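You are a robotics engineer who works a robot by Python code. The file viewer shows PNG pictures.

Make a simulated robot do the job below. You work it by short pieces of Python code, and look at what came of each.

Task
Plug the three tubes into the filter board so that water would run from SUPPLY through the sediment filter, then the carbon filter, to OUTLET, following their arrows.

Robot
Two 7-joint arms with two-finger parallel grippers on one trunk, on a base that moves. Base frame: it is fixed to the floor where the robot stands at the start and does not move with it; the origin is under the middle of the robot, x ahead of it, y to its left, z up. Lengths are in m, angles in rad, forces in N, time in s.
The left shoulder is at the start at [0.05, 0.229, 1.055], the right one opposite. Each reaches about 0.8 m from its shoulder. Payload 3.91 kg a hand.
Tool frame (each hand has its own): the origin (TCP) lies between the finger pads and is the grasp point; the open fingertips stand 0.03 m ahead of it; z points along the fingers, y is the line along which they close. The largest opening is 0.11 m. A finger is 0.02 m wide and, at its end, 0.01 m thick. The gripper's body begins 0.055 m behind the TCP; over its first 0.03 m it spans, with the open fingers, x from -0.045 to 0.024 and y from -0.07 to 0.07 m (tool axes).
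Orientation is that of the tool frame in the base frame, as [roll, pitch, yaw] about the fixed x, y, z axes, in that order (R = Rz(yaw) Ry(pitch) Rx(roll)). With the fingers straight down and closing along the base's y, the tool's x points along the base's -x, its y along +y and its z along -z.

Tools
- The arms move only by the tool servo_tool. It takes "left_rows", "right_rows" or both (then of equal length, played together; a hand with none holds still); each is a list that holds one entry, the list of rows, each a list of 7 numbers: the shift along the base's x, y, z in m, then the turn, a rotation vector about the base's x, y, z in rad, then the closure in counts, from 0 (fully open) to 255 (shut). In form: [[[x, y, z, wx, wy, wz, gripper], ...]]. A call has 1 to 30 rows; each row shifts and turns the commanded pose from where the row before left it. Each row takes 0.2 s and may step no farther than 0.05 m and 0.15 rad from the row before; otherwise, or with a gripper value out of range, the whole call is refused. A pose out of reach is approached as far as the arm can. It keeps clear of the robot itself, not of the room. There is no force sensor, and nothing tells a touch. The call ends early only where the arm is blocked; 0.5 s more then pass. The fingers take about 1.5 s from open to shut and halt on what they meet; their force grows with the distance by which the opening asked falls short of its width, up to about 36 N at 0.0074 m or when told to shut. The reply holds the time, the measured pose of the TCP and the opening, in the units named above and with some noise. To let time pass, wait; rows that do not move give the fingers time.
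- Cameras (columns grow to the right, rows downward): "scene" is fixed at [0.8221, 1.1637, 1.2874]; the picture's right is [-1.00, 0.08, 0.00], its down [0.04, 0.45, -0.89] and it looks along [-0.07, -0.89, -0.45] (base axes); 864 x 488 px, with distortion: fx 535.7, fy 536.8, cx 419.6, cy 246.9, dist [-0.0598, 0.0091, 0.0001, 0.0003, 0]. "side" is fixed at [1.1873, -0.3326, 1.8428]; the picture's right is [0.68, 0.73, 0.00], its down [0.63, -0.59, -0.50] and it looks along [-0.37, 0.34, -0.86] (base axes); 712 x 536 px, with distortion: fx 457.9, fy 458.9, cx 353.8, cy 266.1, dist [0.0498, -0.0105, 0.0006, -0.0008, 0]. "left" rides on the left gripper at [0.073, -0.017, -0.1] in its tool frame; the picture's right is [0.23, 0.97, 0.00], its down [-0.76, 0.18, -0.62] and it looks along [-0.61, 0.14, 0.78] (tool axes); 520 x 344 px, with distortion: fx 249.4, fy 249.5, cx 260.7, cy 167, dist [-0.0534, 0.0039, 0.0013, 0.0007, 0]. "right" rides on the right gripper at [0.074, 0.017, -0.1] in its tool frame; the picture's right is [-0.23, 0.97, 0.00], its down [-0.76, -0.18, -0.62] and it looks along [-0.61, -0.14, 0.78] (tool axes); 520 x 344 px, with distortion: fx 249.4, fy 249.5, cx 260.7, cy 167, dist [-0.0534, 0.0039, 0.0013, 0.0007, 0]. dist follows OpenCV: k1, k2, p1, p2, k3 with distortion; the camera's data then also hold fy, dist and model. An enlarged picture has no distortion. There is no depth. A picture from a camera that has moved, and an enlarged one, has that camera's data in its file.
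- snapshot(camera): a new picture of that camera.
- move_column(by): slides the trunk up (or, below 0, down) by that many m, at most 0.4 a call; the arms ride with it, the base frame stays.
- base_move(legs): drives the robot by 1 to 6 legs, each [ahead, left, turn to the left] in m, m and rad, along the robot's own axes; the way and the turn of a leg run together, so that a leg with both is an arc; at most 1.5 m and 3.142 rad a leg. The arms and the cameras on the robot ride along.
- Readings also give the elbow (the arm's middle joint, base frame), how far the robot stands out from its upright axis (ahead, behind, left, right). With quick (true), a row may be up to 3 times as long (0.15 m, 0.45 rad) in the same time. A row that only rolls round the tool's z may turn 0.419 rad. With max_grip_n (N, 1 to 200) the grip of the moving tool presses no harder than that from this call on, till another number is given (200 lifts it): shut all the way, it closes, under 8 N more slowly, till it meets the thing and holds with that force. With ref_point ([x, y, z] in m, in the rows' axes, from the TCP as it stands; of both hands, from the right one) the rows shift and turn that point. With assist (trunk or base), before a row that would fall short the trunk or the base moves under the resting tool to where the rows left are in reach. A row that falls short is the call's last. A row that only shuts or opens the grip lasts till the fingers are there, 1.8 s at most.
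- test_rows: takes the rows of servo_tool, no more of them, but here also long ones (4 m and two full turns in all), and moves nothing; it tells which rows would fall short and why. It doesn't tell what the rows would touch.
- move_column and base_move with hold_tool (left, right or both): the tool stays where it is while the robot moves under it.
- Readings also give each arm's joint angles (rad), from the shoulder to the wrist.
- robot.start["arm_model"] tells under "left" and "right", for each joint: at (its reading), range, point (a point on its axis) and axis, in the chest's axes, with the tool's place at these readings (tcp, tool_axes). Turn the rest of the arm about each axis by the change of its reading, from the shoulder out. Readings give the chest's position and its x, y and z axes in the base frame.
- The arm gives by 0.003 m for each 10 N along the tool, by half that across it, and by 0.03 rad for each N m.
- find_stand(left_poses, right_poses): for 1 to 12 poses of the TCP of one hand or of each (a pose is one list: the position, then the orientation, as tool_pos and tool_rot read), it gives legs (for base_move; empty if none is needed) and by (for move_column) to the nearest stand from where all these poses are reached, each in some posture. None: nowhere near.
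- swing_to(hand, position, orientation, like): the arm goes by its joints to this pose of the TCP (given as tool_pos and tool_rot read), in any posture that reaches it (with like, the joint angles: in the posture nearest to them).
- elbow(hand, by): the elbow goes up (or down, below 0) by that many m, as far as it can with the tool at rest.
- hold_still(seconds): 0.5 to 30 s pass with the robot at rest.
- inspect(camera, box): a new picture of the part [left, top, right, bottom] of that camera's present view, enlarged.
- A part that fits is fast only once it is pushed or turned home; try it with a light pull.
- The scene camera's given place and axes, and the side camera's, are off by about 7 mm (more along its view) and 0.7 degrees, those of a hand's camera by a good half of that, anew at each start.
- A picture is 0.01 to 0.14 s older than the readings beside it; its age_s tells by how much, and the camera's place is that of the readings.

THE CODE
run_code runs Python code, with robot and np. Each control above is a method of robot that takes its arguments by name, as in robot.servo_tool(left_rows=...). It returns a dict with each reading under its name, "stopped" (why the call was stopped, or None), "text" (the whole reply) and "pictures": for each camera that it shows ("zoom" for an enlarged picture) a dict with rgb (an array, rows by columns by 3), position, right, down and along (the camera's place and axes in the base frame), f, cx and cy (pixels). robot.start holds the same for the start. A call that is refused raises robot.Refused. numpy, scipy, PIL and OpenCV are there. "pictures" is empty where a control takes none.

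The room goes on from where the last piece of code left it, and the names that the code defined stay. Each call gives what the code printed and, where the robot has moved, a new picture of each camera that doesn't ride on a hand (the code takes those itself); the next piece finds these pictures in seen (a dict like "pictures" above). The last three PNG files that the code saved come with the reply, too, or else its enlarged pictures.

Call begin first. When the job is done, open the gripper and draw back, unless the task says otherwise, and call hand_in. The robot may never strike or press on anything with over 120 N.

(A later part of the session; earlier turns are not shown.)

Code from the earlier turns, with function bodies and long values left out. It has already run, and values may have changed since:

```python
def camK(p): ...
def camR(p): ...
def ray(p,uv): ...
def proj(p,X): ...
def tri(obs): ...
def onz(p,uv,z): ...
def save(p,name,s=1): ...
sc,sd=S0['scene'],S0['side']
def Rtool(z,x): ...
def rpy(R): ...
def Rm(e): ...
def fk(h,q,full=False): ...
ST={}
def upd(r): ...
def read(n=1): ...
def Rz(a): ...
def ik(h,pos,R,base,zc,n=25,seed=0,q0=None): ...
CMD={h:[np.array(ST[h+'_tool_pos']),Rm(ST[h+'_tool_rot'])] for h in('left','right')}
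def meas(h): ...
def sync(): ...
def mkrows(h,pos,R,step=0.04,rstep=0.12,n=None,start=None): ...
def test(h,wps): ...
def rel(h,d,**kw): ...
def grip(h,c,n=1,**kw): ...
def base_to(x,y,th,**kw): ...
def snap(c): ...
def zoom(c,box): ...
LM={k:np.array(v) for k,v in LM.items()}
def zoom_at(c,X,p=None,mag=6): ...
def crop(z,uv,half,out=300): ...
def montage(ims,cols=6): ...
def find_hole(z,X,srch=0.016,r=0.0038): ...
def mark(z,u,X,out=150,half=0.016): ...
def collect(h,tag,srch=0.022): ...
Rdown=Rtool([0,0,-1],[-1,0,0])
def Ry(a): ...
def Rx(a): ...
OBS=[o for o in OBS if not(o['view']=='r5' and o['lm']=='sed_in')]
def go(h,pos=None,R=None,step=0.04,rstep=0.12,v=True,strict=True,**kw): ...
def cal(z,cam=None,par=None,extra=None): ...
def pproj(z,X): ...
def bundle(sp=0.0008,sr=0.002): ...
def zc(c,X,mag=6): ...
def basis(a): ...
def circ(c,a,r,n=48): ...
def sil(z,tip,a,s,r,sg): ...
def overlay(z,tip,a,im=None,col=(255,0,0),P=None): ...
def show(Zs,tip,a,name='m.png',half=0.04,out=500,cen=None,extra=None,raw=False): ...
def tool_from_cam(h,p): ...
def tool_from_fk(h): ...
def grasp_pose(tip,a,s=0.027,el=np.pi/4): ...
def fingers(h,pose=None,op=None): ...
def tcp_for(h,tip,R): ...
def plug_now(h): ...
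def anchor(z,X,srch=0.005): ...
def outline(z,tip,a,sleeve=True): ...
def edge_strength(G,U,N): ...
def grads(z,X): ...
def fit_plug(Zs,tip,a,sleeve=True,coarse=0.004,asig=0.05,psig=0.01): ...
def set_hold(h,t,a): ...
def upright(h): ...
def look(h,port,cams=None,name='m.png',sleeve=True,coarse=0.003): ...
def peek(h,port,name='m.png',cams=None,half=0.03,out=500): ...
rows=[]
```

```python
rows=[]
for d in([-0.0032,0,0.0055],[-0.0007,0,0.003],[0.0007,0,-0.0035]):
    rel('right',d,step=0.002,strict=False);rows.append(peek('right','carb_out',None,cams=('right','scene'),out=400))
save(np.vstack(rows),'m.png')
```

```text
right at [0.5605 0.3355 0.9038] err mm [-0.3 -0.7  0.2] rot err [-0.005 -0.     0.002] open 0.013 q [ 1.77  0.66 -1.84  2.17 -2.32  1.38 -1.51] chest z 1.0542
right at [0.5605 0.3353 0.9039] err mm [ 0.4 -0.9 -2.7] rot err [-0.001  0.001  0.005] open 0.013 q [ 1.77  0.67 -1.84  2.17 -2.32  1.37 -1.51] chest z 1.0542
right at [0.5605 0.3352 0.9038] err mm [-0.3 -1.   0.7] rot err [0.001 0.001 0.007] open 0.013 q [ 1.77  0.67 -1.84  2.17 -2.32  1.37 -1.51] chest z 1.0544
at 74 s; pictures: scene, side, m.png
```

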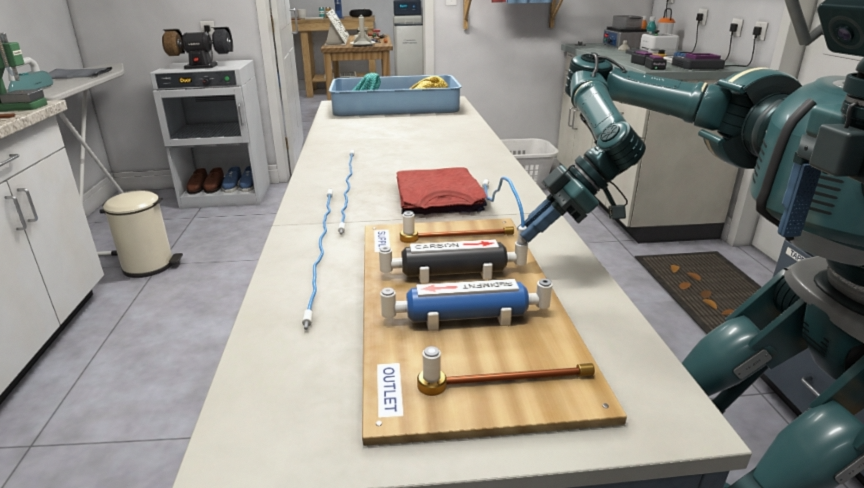

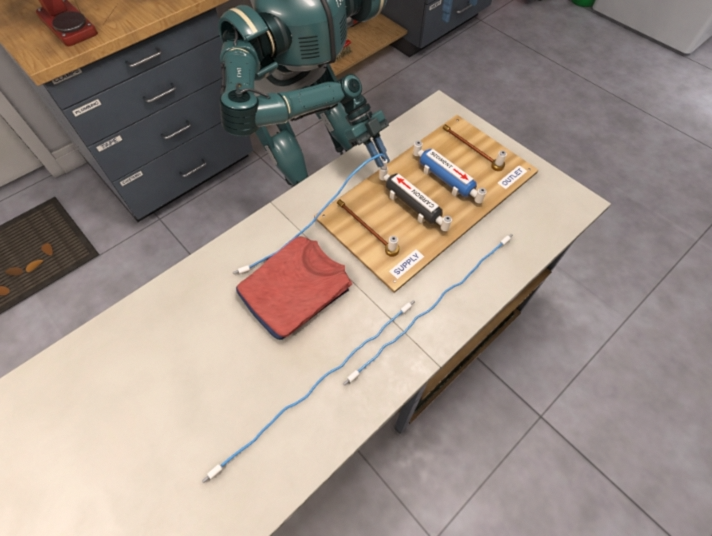

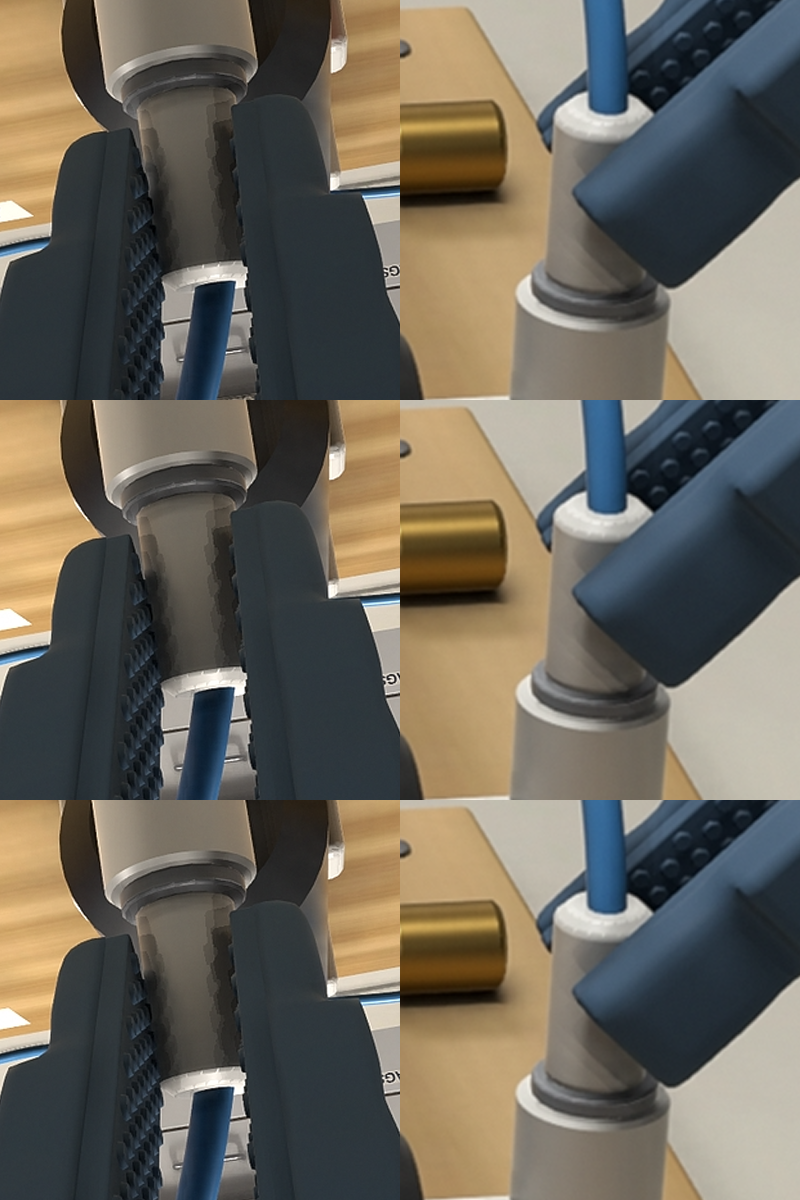

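```python
grip('right',170)
go('right',CMD['right'][0]-0.06*CMD['right'][1][:,2],None,step=0.015)
go('right',[0.42,0.22,1.08],Rdown)
peek('right','carb_out',name='a.png',cams=('scene','side'))
X=onz(cal(sd,'side'),(241,268),0.809);print(X)
save(zc('side',X+[0,0.04,0],4),'side.png');save(zc('scene',X,6),'scene.png')
```

```text
right opening 0.0372
right at [0.5206 0.338  0.9469] err mm [2.1 0.9 1.3] rot err [-0.    -0.001 -0.005] open 0.0372 q [ 1.86  0.68 -1.76  2.3  -2.19  1.49 -1.46] chest z 1.0543
right at [0.421  0.2186 1.0805] err mm [ 1.  -1.4  0.5] rot err [-0.001  0.001  0.008] open 0.0372 q [ 2.14  0.99 -1.49  2.   -1.03  1.93 -2.02] chest z 1.0542
[ 0.5416 -0.1412  0.809 ]
at 78 s; pictures: scene, side, a.png, side.png, scene.png
```

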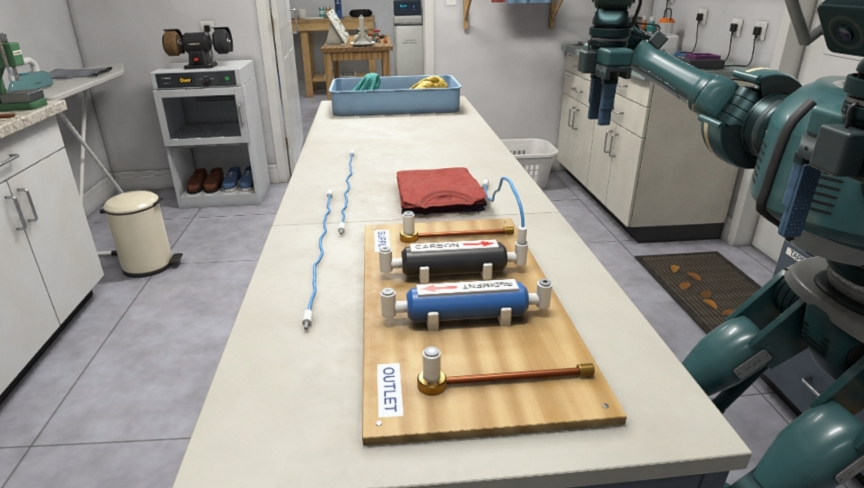

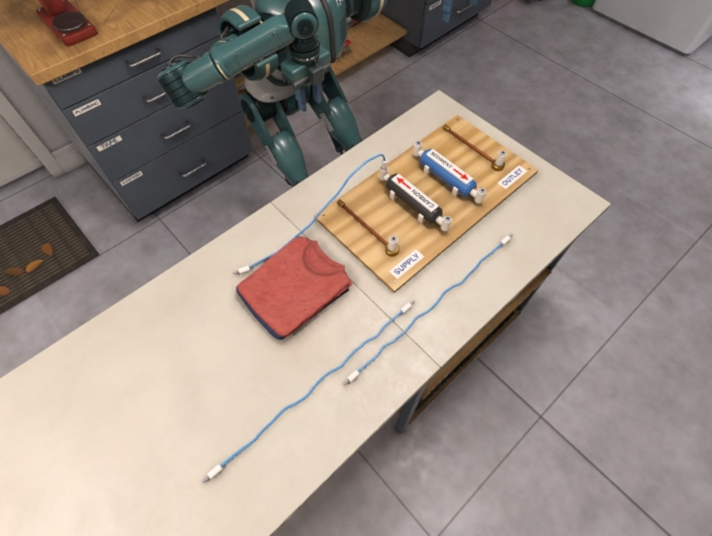

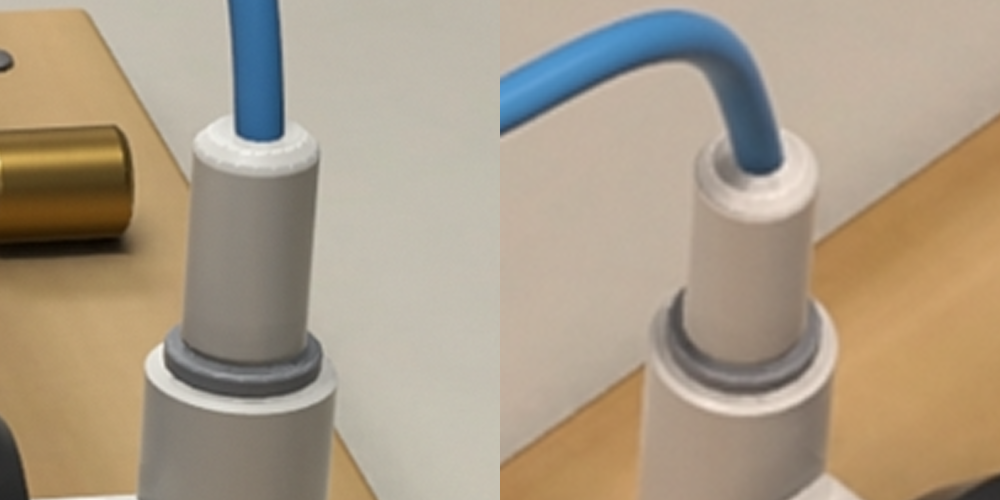

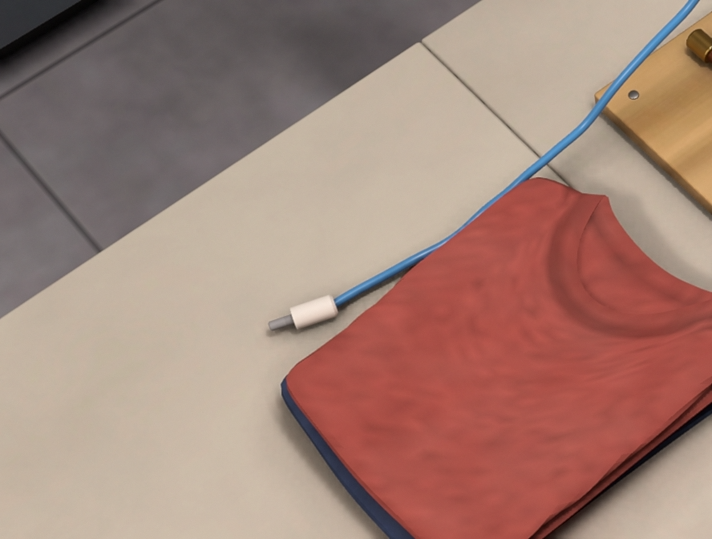

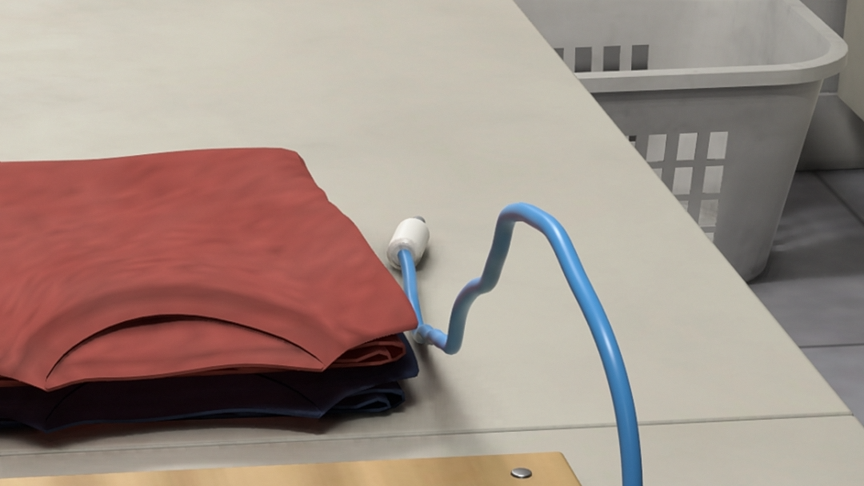

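```python
PLUGGED={'carb_out'}
def collect(h,tag,srch=0.01):
    p=cal(snap(h),h);out=[]
    for k,X in LM.items():
        if k in PLUGGED or (X-p['position'])@p['along']<0.05: continue
        u=proj(p,X)[0]
        if not(20<u[0]<500 and 20<u[1]<235): continue
        d=np.linalg.norm(X-p['position'])
        z=zoom_at(h,X,p,mag=min(6,max(2,d*14)));u,b=find_hole(cal(z),X,srch=srch)
        if b>70:
            OBS.append(dict(cam=h,lm=k,z={a:v for a,v in z.items() if a!='rgb'},u=u,score=b,view=tag));out.append(mark(z,u,X))
        print(tag,k,round(b,1),end='; ')
    print();return out
go('right',[0.42,0.12,1.08],Rdown)
ims=[]
for i,(p,R) in enumerate([([0.58,0.55,1.06],Rdown),([0.63,0.52,1.02],Ry(-0.3)@Rdown),([0.52,0.50,1.0],Rdown),([0.62,0.55,1.02],Rz(0.8)@Rdown),([0.60,0.52,1.03],Rz(1.57)@Rdown),([0.58,0.60,1.0],Rz(1.57)@Ry(0.6)@Rdown),([0.66,0.58,0.99],Ry(-0.7)@Rdown)]):
    r=go('left',p,R);ims+=collect('left','l%d'%(i+1))
save(montage(ims,10),'m.png')
bundle(sp=0.0007,sr=0.0015)
```

```text
right at [0.4183 0.12   1.0817] err mm [-1.7  0.   1.7] rot err [0.002 0.002 0.005] open 0.0372 q [ 2.28  1.23 -1.65  1.95 -1.11  2.01 -2.33] chest z 1.0576
left at [0.5781 0.5509 1.0573] err mm [-1.9  0.9 -2.7] rot err [-0.002  0.002  0.006] open 0.1101 q [ 2.06  0.38 -1.71  1.31 -1.14  1.73 -2.2 ] chest z 1.0554
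l1 outlet 135.8; l1 sed_in 78.6; l1 sed_out 136.0; l1 carb_in -0.6; 
left at [0.6283 0.5217 1.0194] err mm [-1.7  1.7 -0.6] rot err [ 0.002 -0.002  0.   ] open 0.1101 q [ 2.03  0.33 -1.79  1.38 -1.39  1.44 -2.13] chest z 1.0553
l2 outlet 136.1; l2 sed_out 143.3; l2 carb_in 91.6; 
left at [0.5211 0.5036 1.0016] err mm [1.1 3.6 1.6] rot err [-0.001 -0.006 -0.001] open 0.1101 q [ 2.03  0.37 -1.74  1.6  -1.15  1.57 -1.95] chest z 1.0554
l3 sed_in 97.5; 
left at [0.6191 0.5502 1.0195] err mm [-0.9  0.2 -0.5] rot err [0.    0.002 0.002] open 0.1101 q [ 2.03  0.3  -1.85  1.15 -1.12  1.63 -1.54] chest z 1.0558
l4 outlet 114.1; l4 sed_out 143.1; 
left at [0.6004 0.5221 1.0298] err mm [ 0.4  2.1 -0.2] rot err [0.003 0.001 0.001] open 0.1101 q [ 2.09  0.25 -1.9   1.2  -1.04  1.59 -0.7 ] chest z 1.0558
l5 outlet 144.0; l5 sed_in 79.3; 
left at [0.5796 0.5999 0.9999] err mm [-0.4 -0.1 -0.1] rot err [ 0.004 -0.005  0.003] open 0.1101 q [ 1.93  0.8  -1.77  1.54 -0.87  1.25 -0.91] chest z 1.0535
l6 outlet 143.8; l6 sed_in 119.3; 
left at [0.6591 0.5811 0.9899] err mm [-0.9  1.1 -0.1] rot err [0.002 0.003 0.004] open 0.1101 q [ 2.07  0.55 -1.97  1.71 -1.84  1.11 -1.88] chest z 1.0546
l7 outlet 139.0; l7 sed_out 119.6; l7 carb_in 124.4; 
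rms 0.20625158876997893 max 0.5529123615378957 view sd [0.0005 0.0005 0.0003 0.0007 0.0004 0.0006]
scene [-0.003  -0.0014 -0.0015 -0.005   0.007  -0.0132] [0.0018 0.0011 0.0021 0.001  0.002  0.0013]
side [ 0.0004 -0.0006 -0.0045 -0.0048  0.0026  0.0083] [0.0026 0.0026 0.0032 0.0019 0.0018 0.0017]
left [-0.002  -0.0042 -0.0017 -0.0017  0.0013  0.0061] [0.0007 0.0008 0.0008 0.0021 0.0022 0.0015]
right [-0.0029  0.001   0.0064 -0.0079 -0.0023 -0.0003] [0.0005 0.0007 0.0008 0.0018 0.0018 0.0016]
supply [0.7718 0.1848 0.8733] [0.0007 0.0008 0.0007]
outlet [0.7714 0.6262 0.8733] [0.0006 0.0005 0.0007]
sed_in [0.581  0.4755 0.8733] [0.0003 0.0003 0.0007]
sed_out [0.8217 0.4757 0.8733] [0.0006 0.0005 0.0007]
carb_in [0.8218 0.3352 0.8733] [0.0006 0.0006 0.0007]
carb_out [0.5812 0.335  0.8733] [0.0004 0.0004 0.0007]
at 93 s; pictures: scene, side, m.png
```

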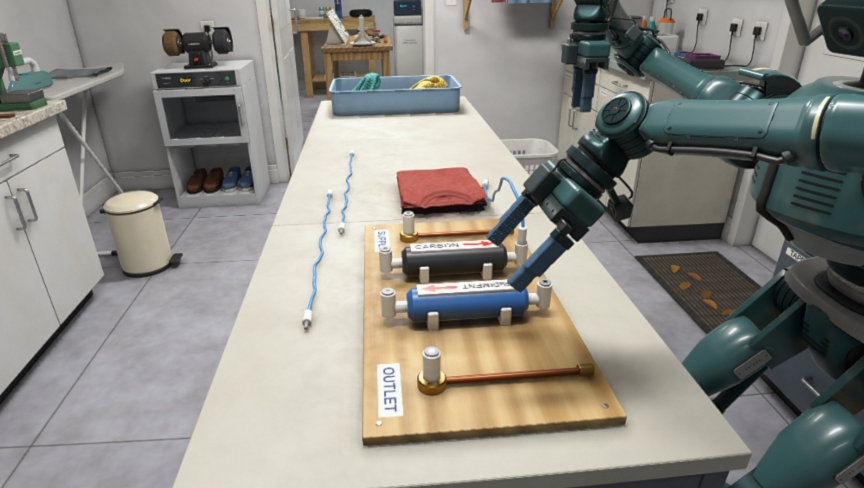

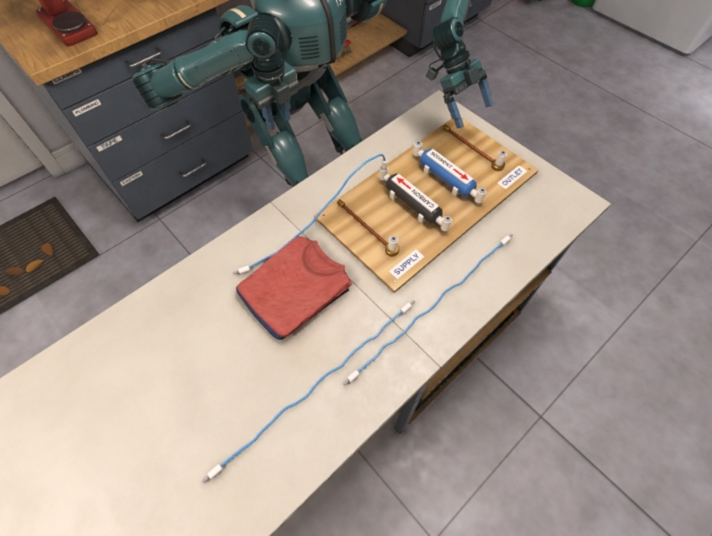

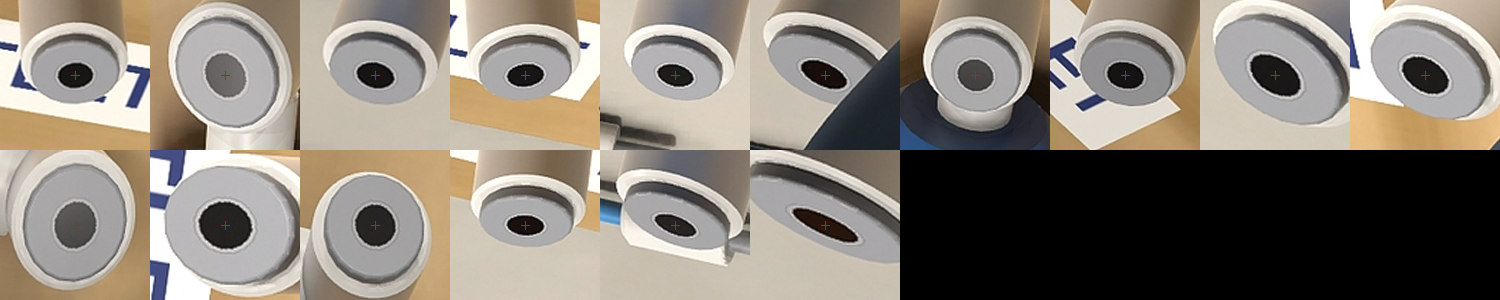

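```python
go('left',[0.48,0.62,1.09],Rdown)
base_to(0.08,-0.10,0)
grip('left',175)
zs=zc('side',[0.54,-0.14,0.81]);zs2=zc('scene',[0.54,-0.14,0.81])
tipA2=np.array([0.535,-0.162,0.8075]);aA2=np.array([-0.3,-0.95,0]);aA2/=np.linalg.norm(aA2)
gp,gR=grasp_pose(tipA2,aA2,el=np.radians(55))
test('left',[(gp+[0,0,0.2],gR),(gp,None)])
go('left',gp+[0,0,0.2],gR)
go('left',gp+[0,0,0.08],gR,step=0.03)
save(snap('left'),'h.png',2)
Z={c:zc(c,tipA2-aA2*0.025,6 if c!='left' else 4) for c in('left','scene','side')}
show(Z.values(),tipA2,aA2,half=0.045)
```

```text
left at [0.4793 0.6159 1.0883] err mm [-0.7 -4.1 -1.7] rot err [-0.003 -0.005  0.003] open 0.1101 q [ 2.3   0.69 -1.79  1.75 -0.98  1.72 -2.1 ] chest z 1.0564
base [0.0795, -0.1115, 0.0] stands out [0.45, 0.295, 0.477, 0.578]
left opening 0.0345
every row is in reach
left at [ 0.5468 -0.1177  1.0312] err mm [-1.5  2.1 -0.9] rot err [-0.003 -0.     0.002] open 0.0345 q [ 2.07  0.4  -1.88  1.44 -0.59  1.18 -1.03] chest z 1.0536
left at [ 0.5512 -0.1209  0.9115] err mm [ 2.9 -1.1 -0.6] rot err [-0.003 -0.     0.002] open 0.0345 q [ 1.89  0.39 -1.99  1.52 -0.69  0.95 -1.11] chest z 1.0541
at 105 s; pictures: scene, side, h.png, m.png
```

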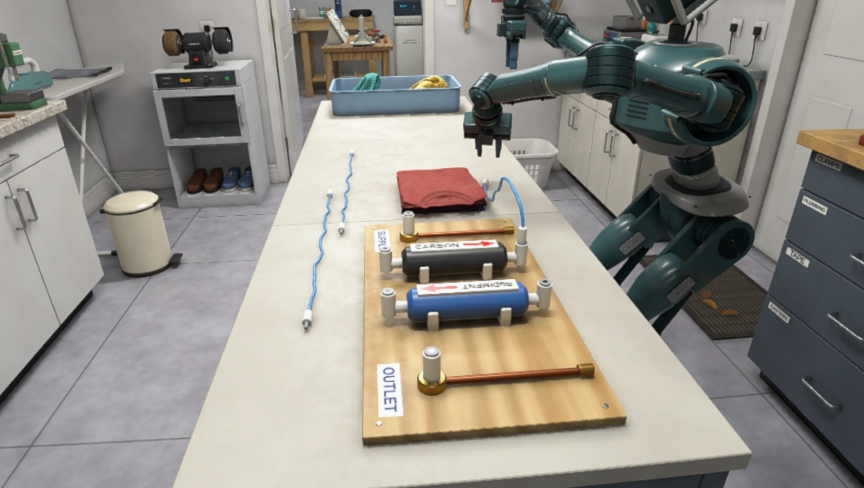

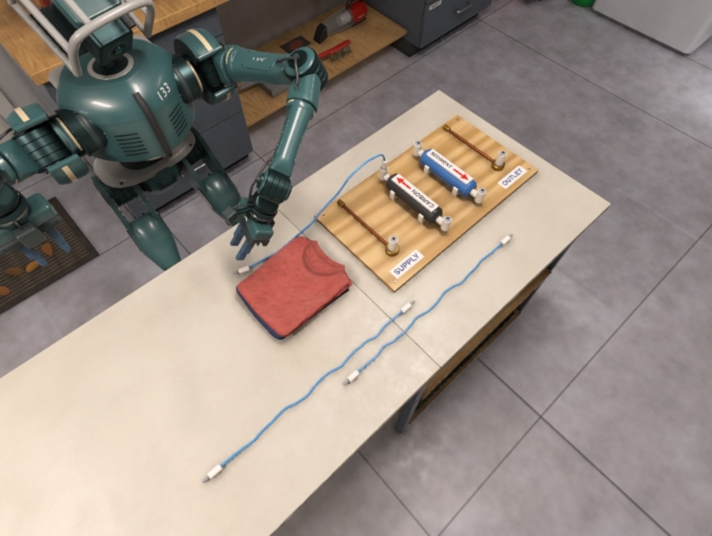

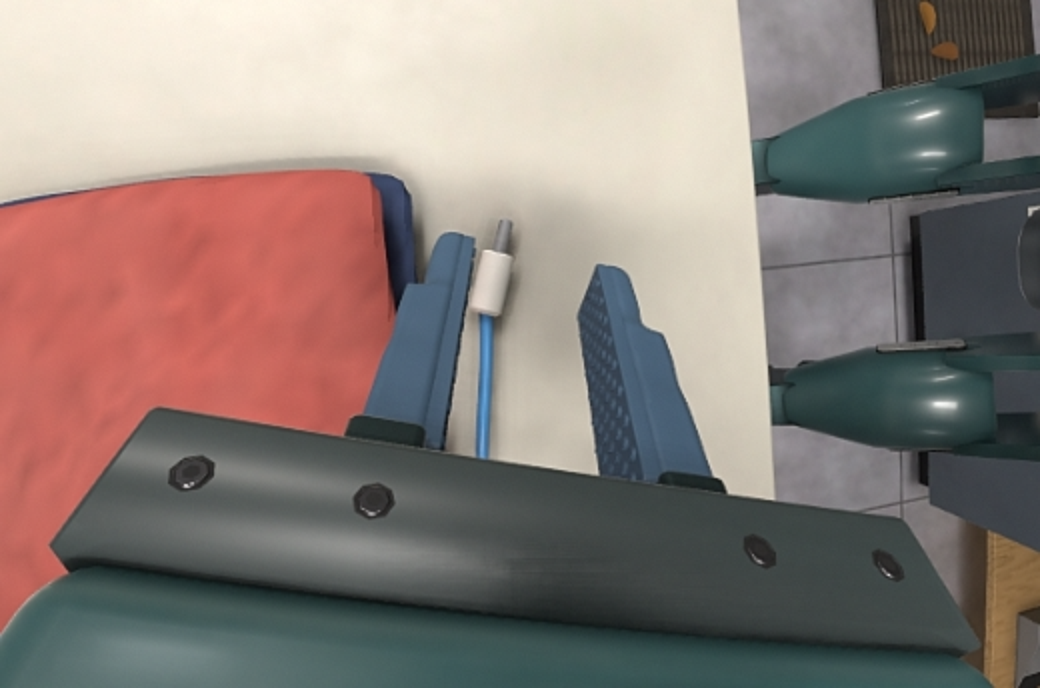

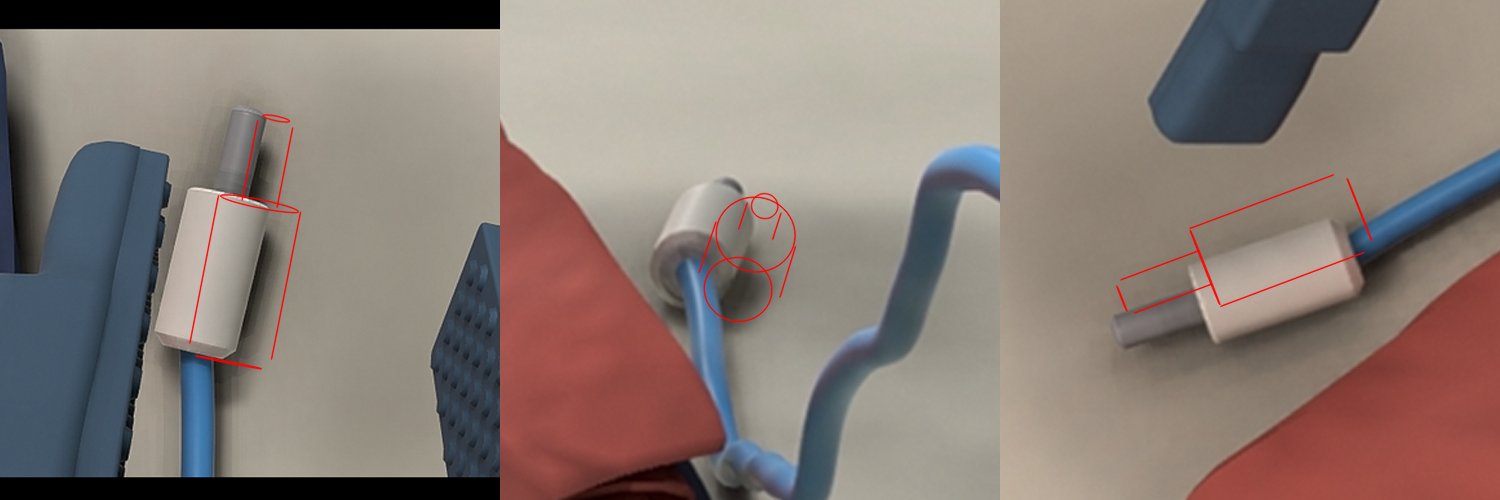

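```python
t,a=fit_plug([Z['left'],Z['side']],tipA2+[0.006,-0.003,0.001],aA2,coarse=0.004,asig=0.1)
show(Z.values(),t,a,half=0.045)
pl=cal(snap('left'),'left')
print('shirt corner',tri([(pl,(372/2,174/2)),(cal(sd,'side'),(237.5,287.5)),(cal(sc,'scene'),(466,167))]))
zz=zc('side',[0.58,0.0,0.83],6);save(zz,'side.png');zz2=zc('scene',[0.58,0.0,0.83],6);save(zz2,'scene.png')
```

```text
fit n [54, 45] med res mm 0.13 tip [ 0.5392 -0.1637  0.8043] axis [-0.3466 -0.938  -0.0072]
shirt corner (array([ 0.5958, -0.1847,  0.8369]), [0.003627160158930006, 0.004065618566804268, 0.0032215386101868827])
at 105 s; pictures: m.png, side.png, scene.png
```

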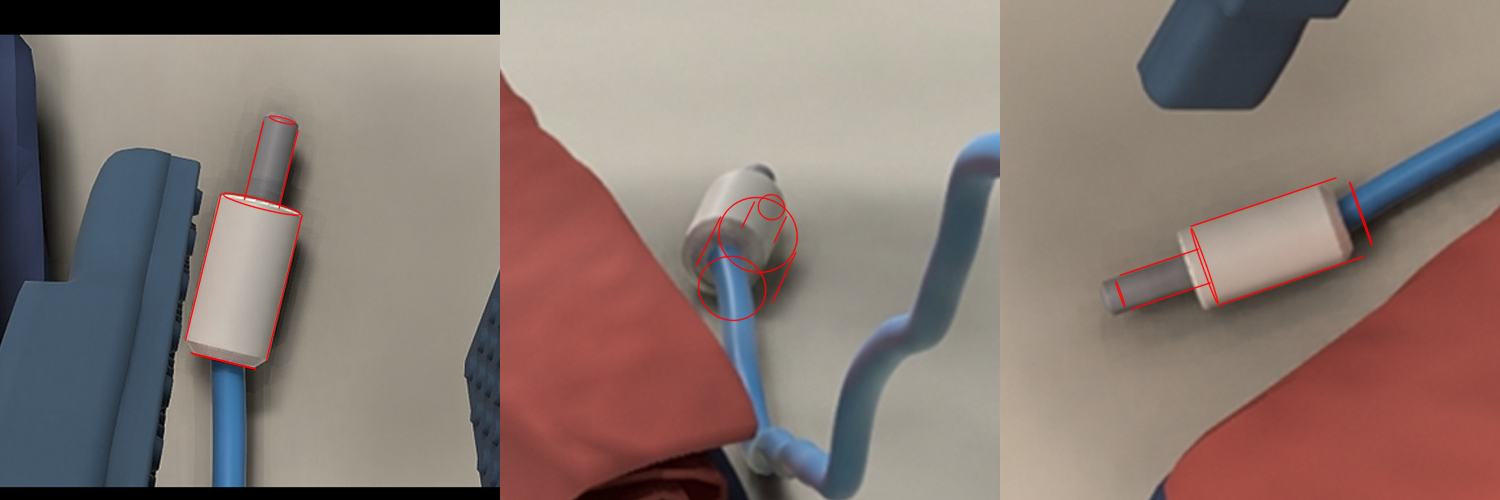

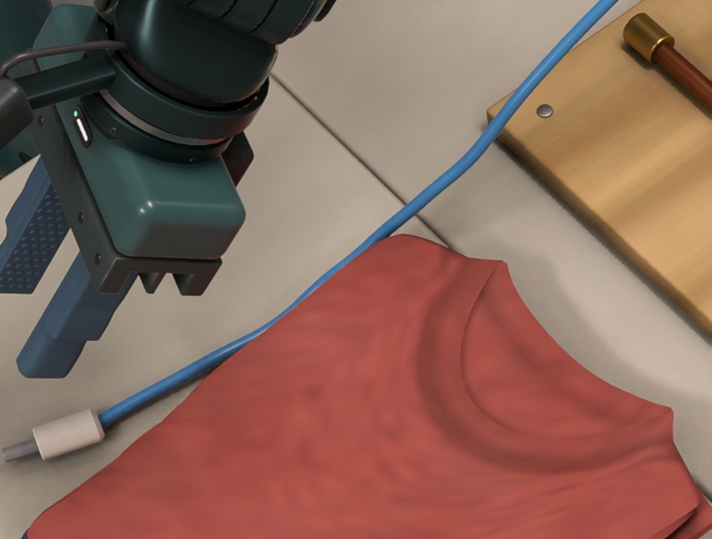

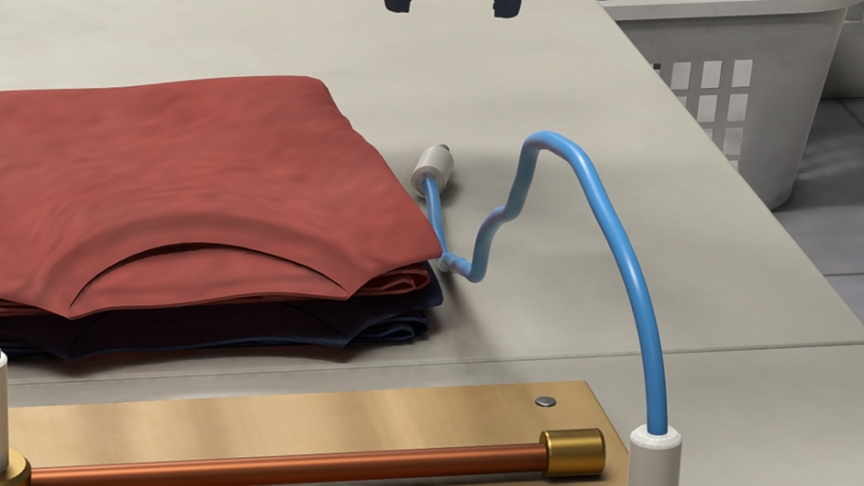

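```python
ZP=0.8078
def fit_flat(Zs,tip,a,coarse=0.006,z0=None):
    z0=ZP if z0 is None else z0
    Zs=list(Zs);GS=[grads(z,np.array(tip)) for z in Zs];tip=np.array([tip[0],tip[1],z0]);ang=np.arctan2(a[1],a[0]);best=(-1,)
    for da in(np.linspace(-.2,.2,11) if coarse else [0]):
        a=np.array([np.cos(ang+da),np.sin(ang+da),0]);g=np.arange(-coarse,coarse+1e-6,0.0004);D=np.stack(np.meshgrid(g,g,[0.]),-1).reshape(-1,3);tot=np.zeros(len(D))
        for z,(G,s) in zip(Zs,GS):
            X,N=outline(z,tip,a,True);U=proj(z,X);J=np.array([(pproj(z,tip+e*1e-3)-pproj(z,tip))*1e3 for e in np.eye(3)])
            w=np.ones(len(X));w[-11:]=2
            tot+=(np.sqrt(edge_strength(G,U[None]+(D@J)[:,None],N[None]))*w).mean(1)
        if tot.max()>best[0]: best=(tot.max(),tip+D[np.argmax(tot)],a)
    print('  flat fit',best);return best[1],best[2]
t,a=fit_flat([Z['left']],t,a);fit_flat([Z['side']],t,a)
tipA2,aA2=t,a
gp,gR=grasp_pose(tipA2,aA2,s=0.028,el=np.radians(55))
go('left',gp+[0,0,0.025],gR,step=0.015)
Z={c:zc(c,tipA2-aA2*0.025,6 if c!='left' else 3) for c in('left','scene','side')}
t,a=fit_flat([Z['left']],tipA2,aA2)
show(Z.values(),t,a,half=0.05,extra=fingers('left'))
```

```text
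flat fit (np.float64(2.4361691127073573), array([ 0.5396, -0.1633,  0.8078]), array([-0.3466, -0.938 ,  0.    ]))
  flat fit (np.float64(1.5645328442100102), array([ 0.5404, -0.1665,  0.8078]), array([-0.3466, -0.938 ,  0.    ]))
left at [ 0.5558 -0.1218  0.8568] err mm [ 0.5 -0.9 -0.6] rot err [-0.004  0.001  0.006] open 0.0345 q [ 1.77  0.36 -2.    1.45 -0.73  0.93 -1.2 ] chest z 1.0541
  flat fit (np.float64(2.185229987529434), array([ 0.54  , -0.1653,  0.8078]), array([-0.3466, -0.938 ,  0.    ]))
at 106 s; pictures: scene, side, m.png
```

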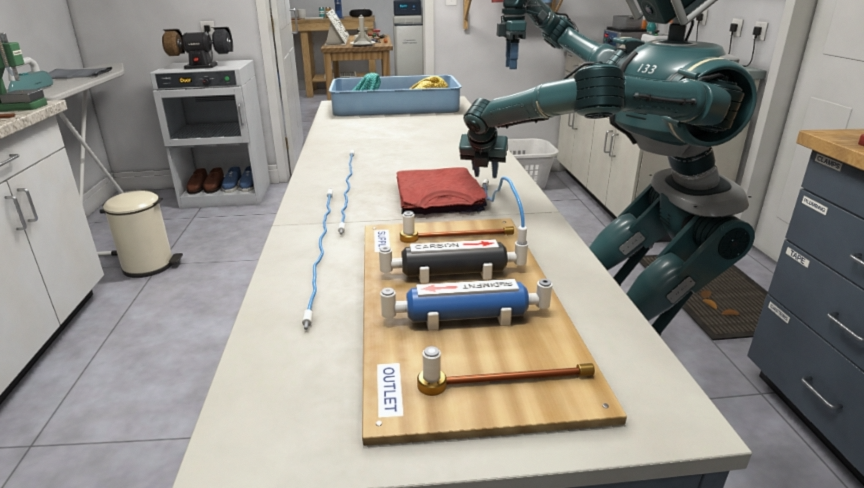

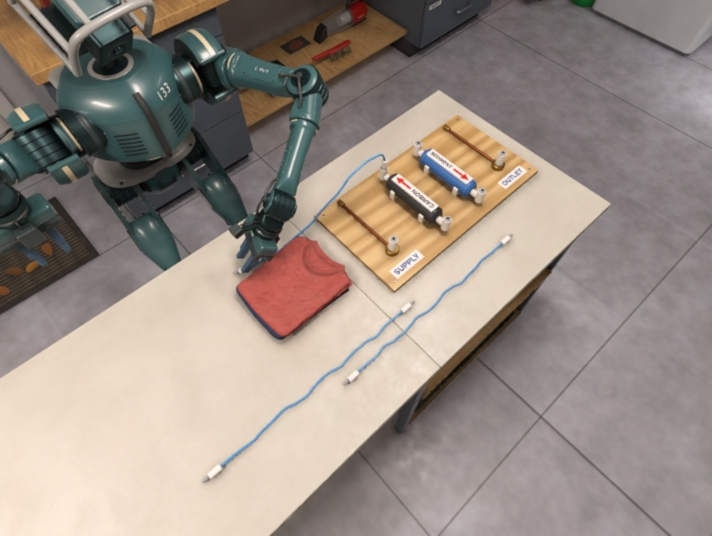

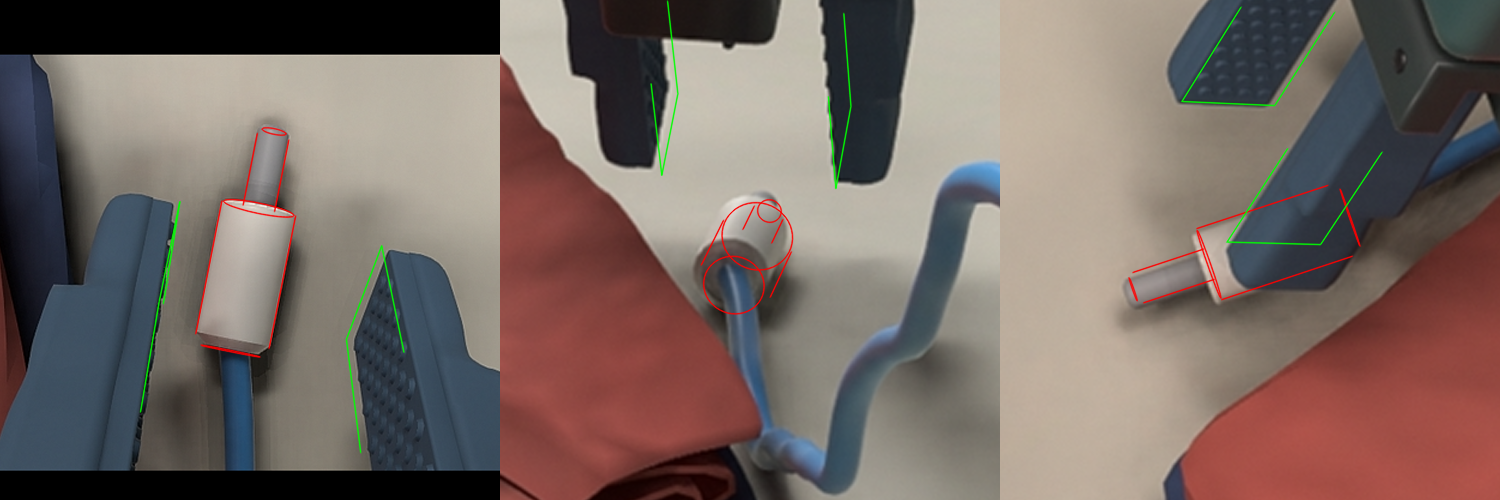

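```python
tipA2,aA2=t,a
gp,gR=grasp_pose(tipA2,aA2,s=0.028,el=np.radians(55))
go('left',gp+[0,0,-0.0003],gR,step=0.007)
Z={c:zc(c,tipA2-aA2*0.025,6 if c!='left' else 3) for c in('left','scene','side')}
show(Z.values(),t,a,half=0.05,extra=fingers('left'),name='a.png')
grip('left',255)
set_hold('left',tipA2,aA2)
rel('left',[-0.015,0.01,0.05],step=0.015)
t,a=plug_now('left')
Z={c:zc(c,t-a*0.025,6 if c!='left' else 3) for c in('left','scene','side')}
show(Z.values(),t,a,half=0.05)
```

```text
left at [ 0.5569 -0.123   0.838 ] err mm [ 1.2 -0.1  5.9] rot err [-0.011 -0.009  0.005] open 0.0344 q [ 1.72  0.36 -2.01  1.44 -0.76  0.89 -1.22] chest z 1.0541
left opening 0.0134
  hold [array([0.0231, 0.    , 0.0458]), array([ 0.8192, -0.    ,  0.5736])]
left at [ 0.5401 -0.1135  0.8806] err mm [-0.6 -0.6 -1.5] rot err [-0.001  0.001  0.004] open 0.0134 q [ 1.83  0.41 -2.    1.55 -0.73  0.93 -1.16] chest z 1.0573
at 110 s; pictures: scene, side, a.png, m.png
```

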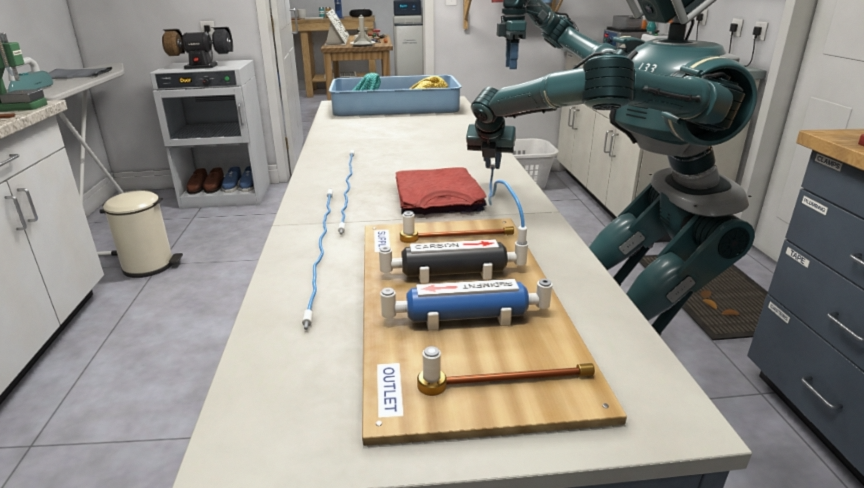

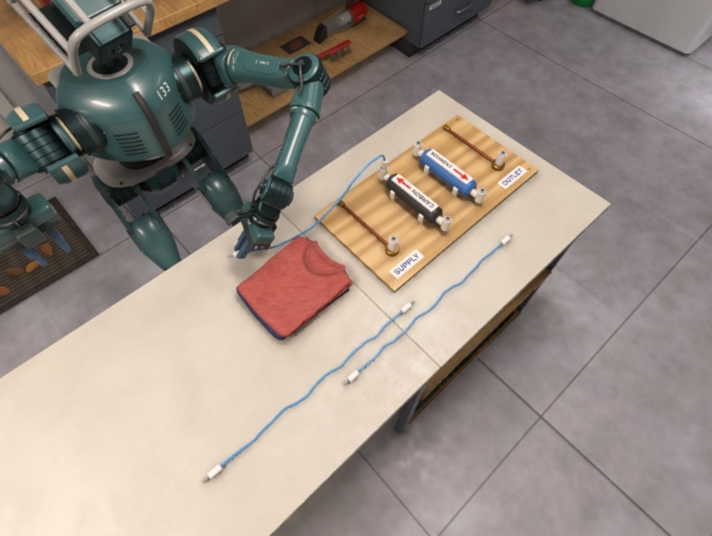

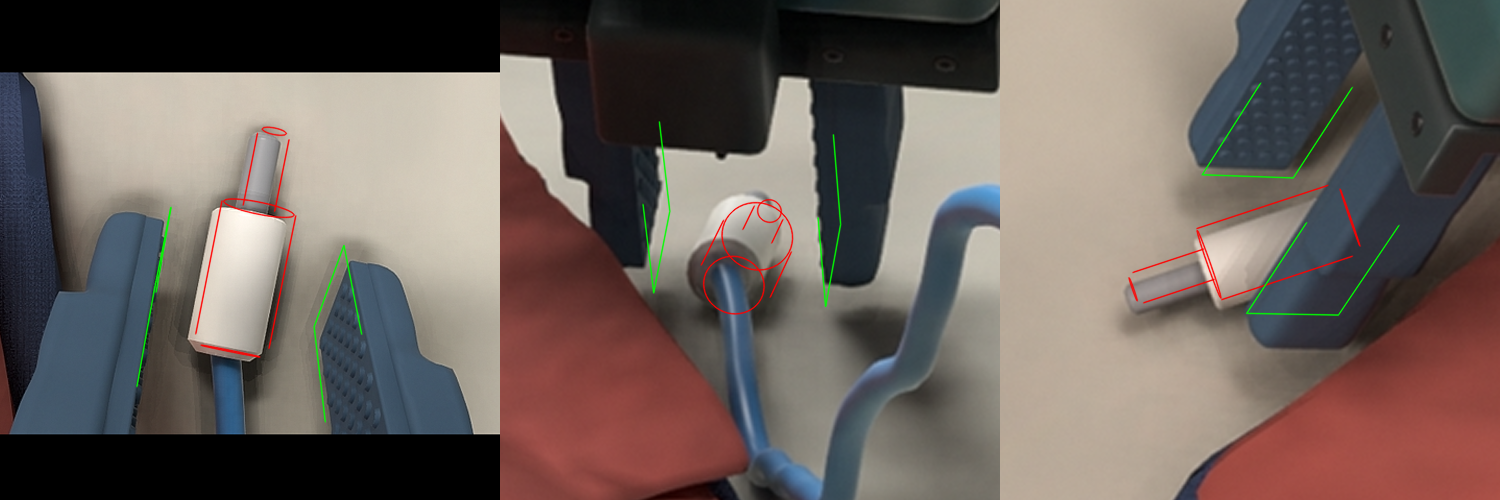

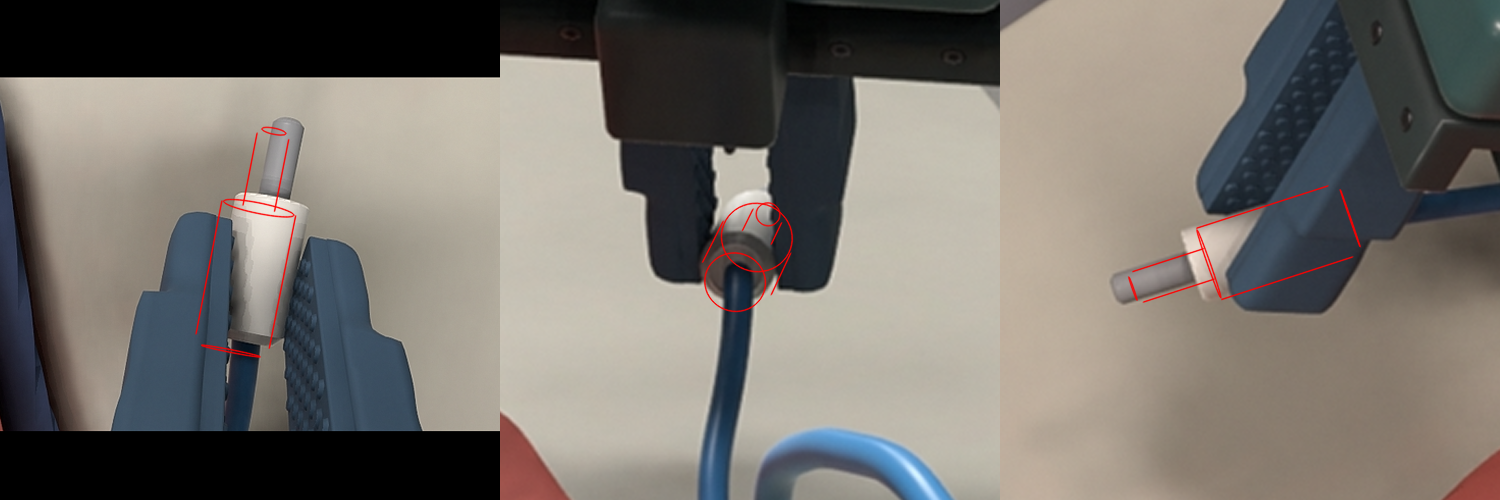

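```python
def Rins_(el,yaw=0): return Rz(yaw)@Rtool([np.sin(el),0,-np.cos(el)],[-np.cos(el),0,-np.sin(el)])
R55=Rins_(np.radians(55))
test('left',[([0.55,-0.02,1.0],None),([0.60,0.10,1.08],R55)])
go('left',[0.55,-0.02,1.0],None,step=0.025)
go('left',[0.60,0.10,1.08],R55,rstep=0.1)
def column(by,**kw):
    r=upd(robot.move_column(by=by,**kw));sync();print('chest',ST['chest position'],ST['left_tool_pos'],ST['right_tool_pos'])
column(0.12)
```

```text
every row is in reach
left at [ 0.5477 -0.0208  1.0006] err mm [-2.3 -0.8  0.6] rot err [-0.001 -0.     0.002] open 0.0134 q [ 2.04  0.64 -1.95  1.54 -0.62  1.25 -1.21] chest z 1.0559
left at [0.6015 0.1003 1.0781] err mm [ 1.5  0.3 -1.9] rot err [-0.001 -0.001 -0.002] open 0.0134 q [ 2.47  0.87 -2.16  2.09 -1.96  1.04 -1.8 ] chest z 1.0558
chest [0.0836, -0.1089, 1.172] [0.6014, 0.1005, 1.1987] [0.4249, -0.4409, 1.2009]
at 119 s; pictures: scene, side
```

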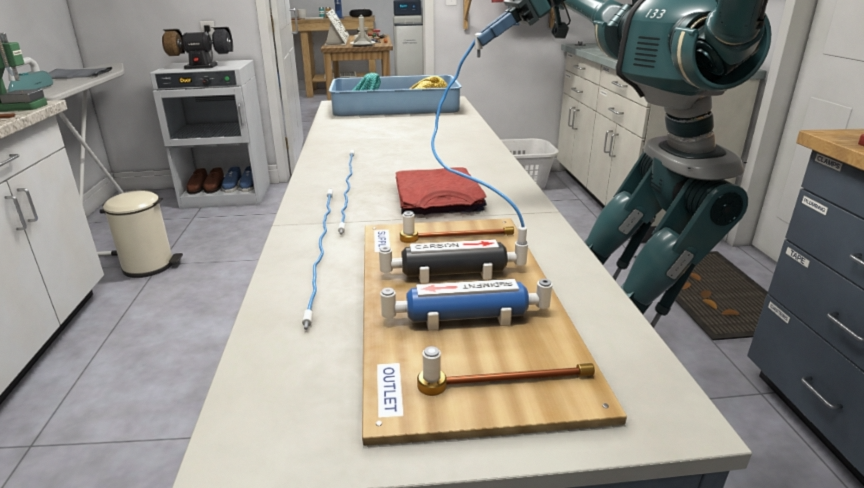

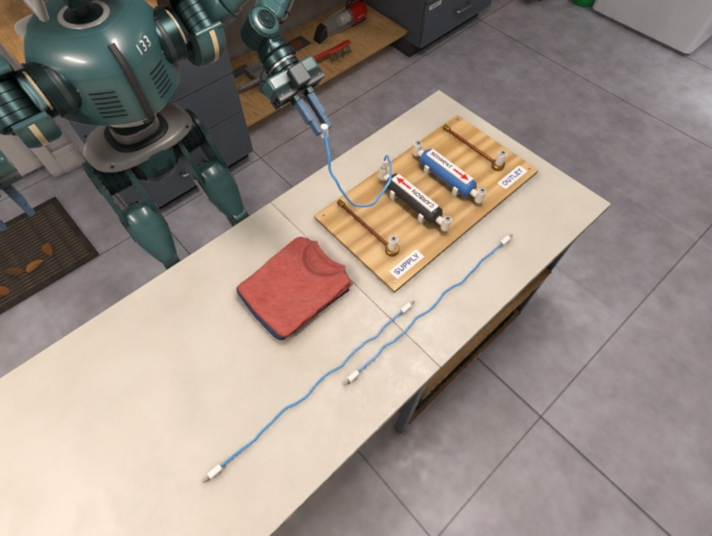

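```python
t,a=plug_now('left')
save(zc('scene',t+[0,0,0.02],6),'scene.png');save(zc('side',t+[0,0,0.02],6),'side.png');save(snap('left'),'h.png',1.5)
```

```text
at 119 s; pictures: scene.png, side.png, h.png
```

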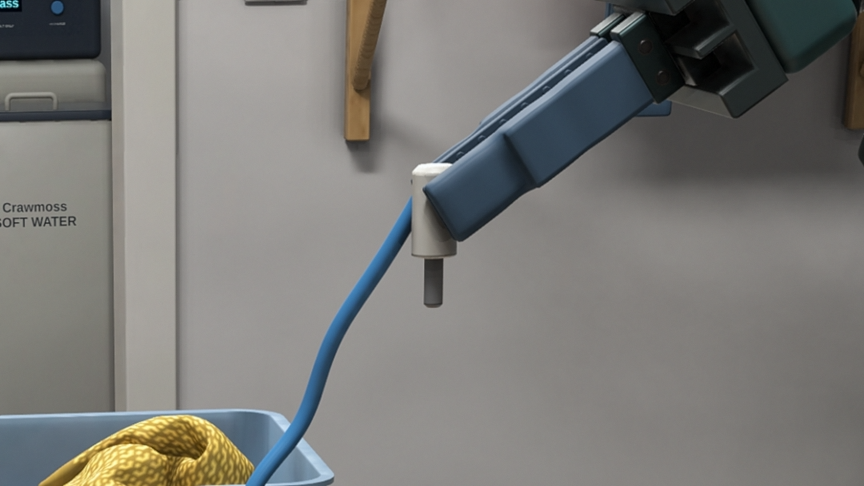

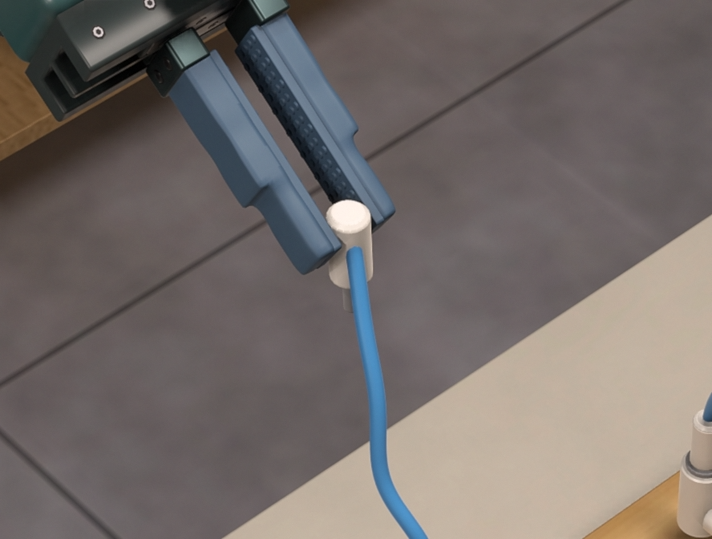

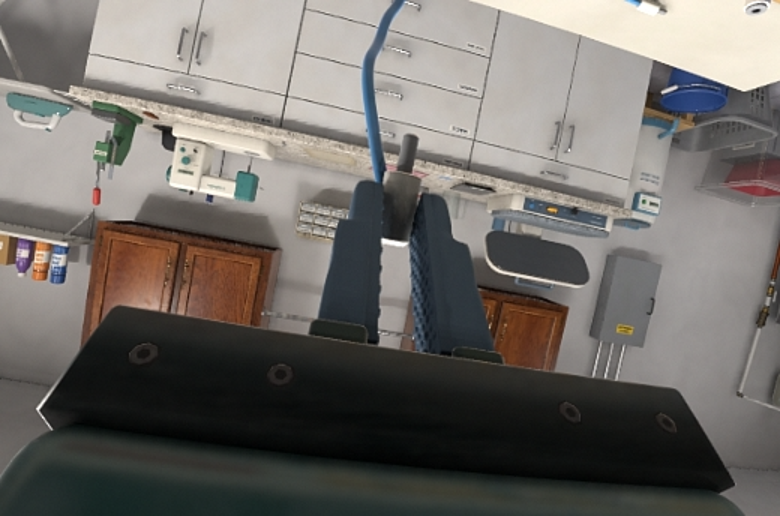

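```python
base_to(0.12,0.38,0)
print(CMD['left'][0])
go('left',[0.70,0.62,1.10],R55,step=0.025)
column(-0.08)
hov=tcp_for('left',LM['outlet']+[0,0,0.025],R55)
test('left',[(hov,R55),(hov-[0,0,0.05],None)])
go('left',hov,R55,step=0.015)
t2,a2,Zs=look('left','outlet',coarse=0.006)
```

```text
base [0.1235, 0.3784, 0.005] stands out [0.549, 0.295, 0.524, 0.577]
[0.6384 0.5872 1.1994]
left at [0.7024 0.6228 1.1016] err mm [2.4 2.8 1.6] rot err [-0.003 -0.001 -0.003] open 0.0134 q [ 2.14  0.9  -2.17  1.93 -2.26  0.88 -1.78] chest z 1.1731
chest [0.1215, 0.376, 1.0929] [0.7022, 0.6226, 1.0223] [0.4656, 0.0463, 1.1239]
every row is in reach
left at [0.7478 0.6256 0.9404] err mm [ 0.7 -0.6 -3.1] rot err [-0.003 -0.001 -0.003] open 0.0134 q [ 1.91  0.8  -2.16  1.74 -2.45  0.75 -1.67] chest z 1.0929
  anchor left 60 [-0.11  0.46] mm
  anchor scene 53 [0.02 0.06] mm
  anchor side 34 [ 0.04 -0.06] mm
  fit n [42, 44, 43] med res mm 0.11 tip [0.7706 0.627  0.8959] axis [-0.0205 -0.0029 -0.9998]
rel port mm [-0.78  0.77 22.61]
at 129 s; pictures: scene, side, m.png
```

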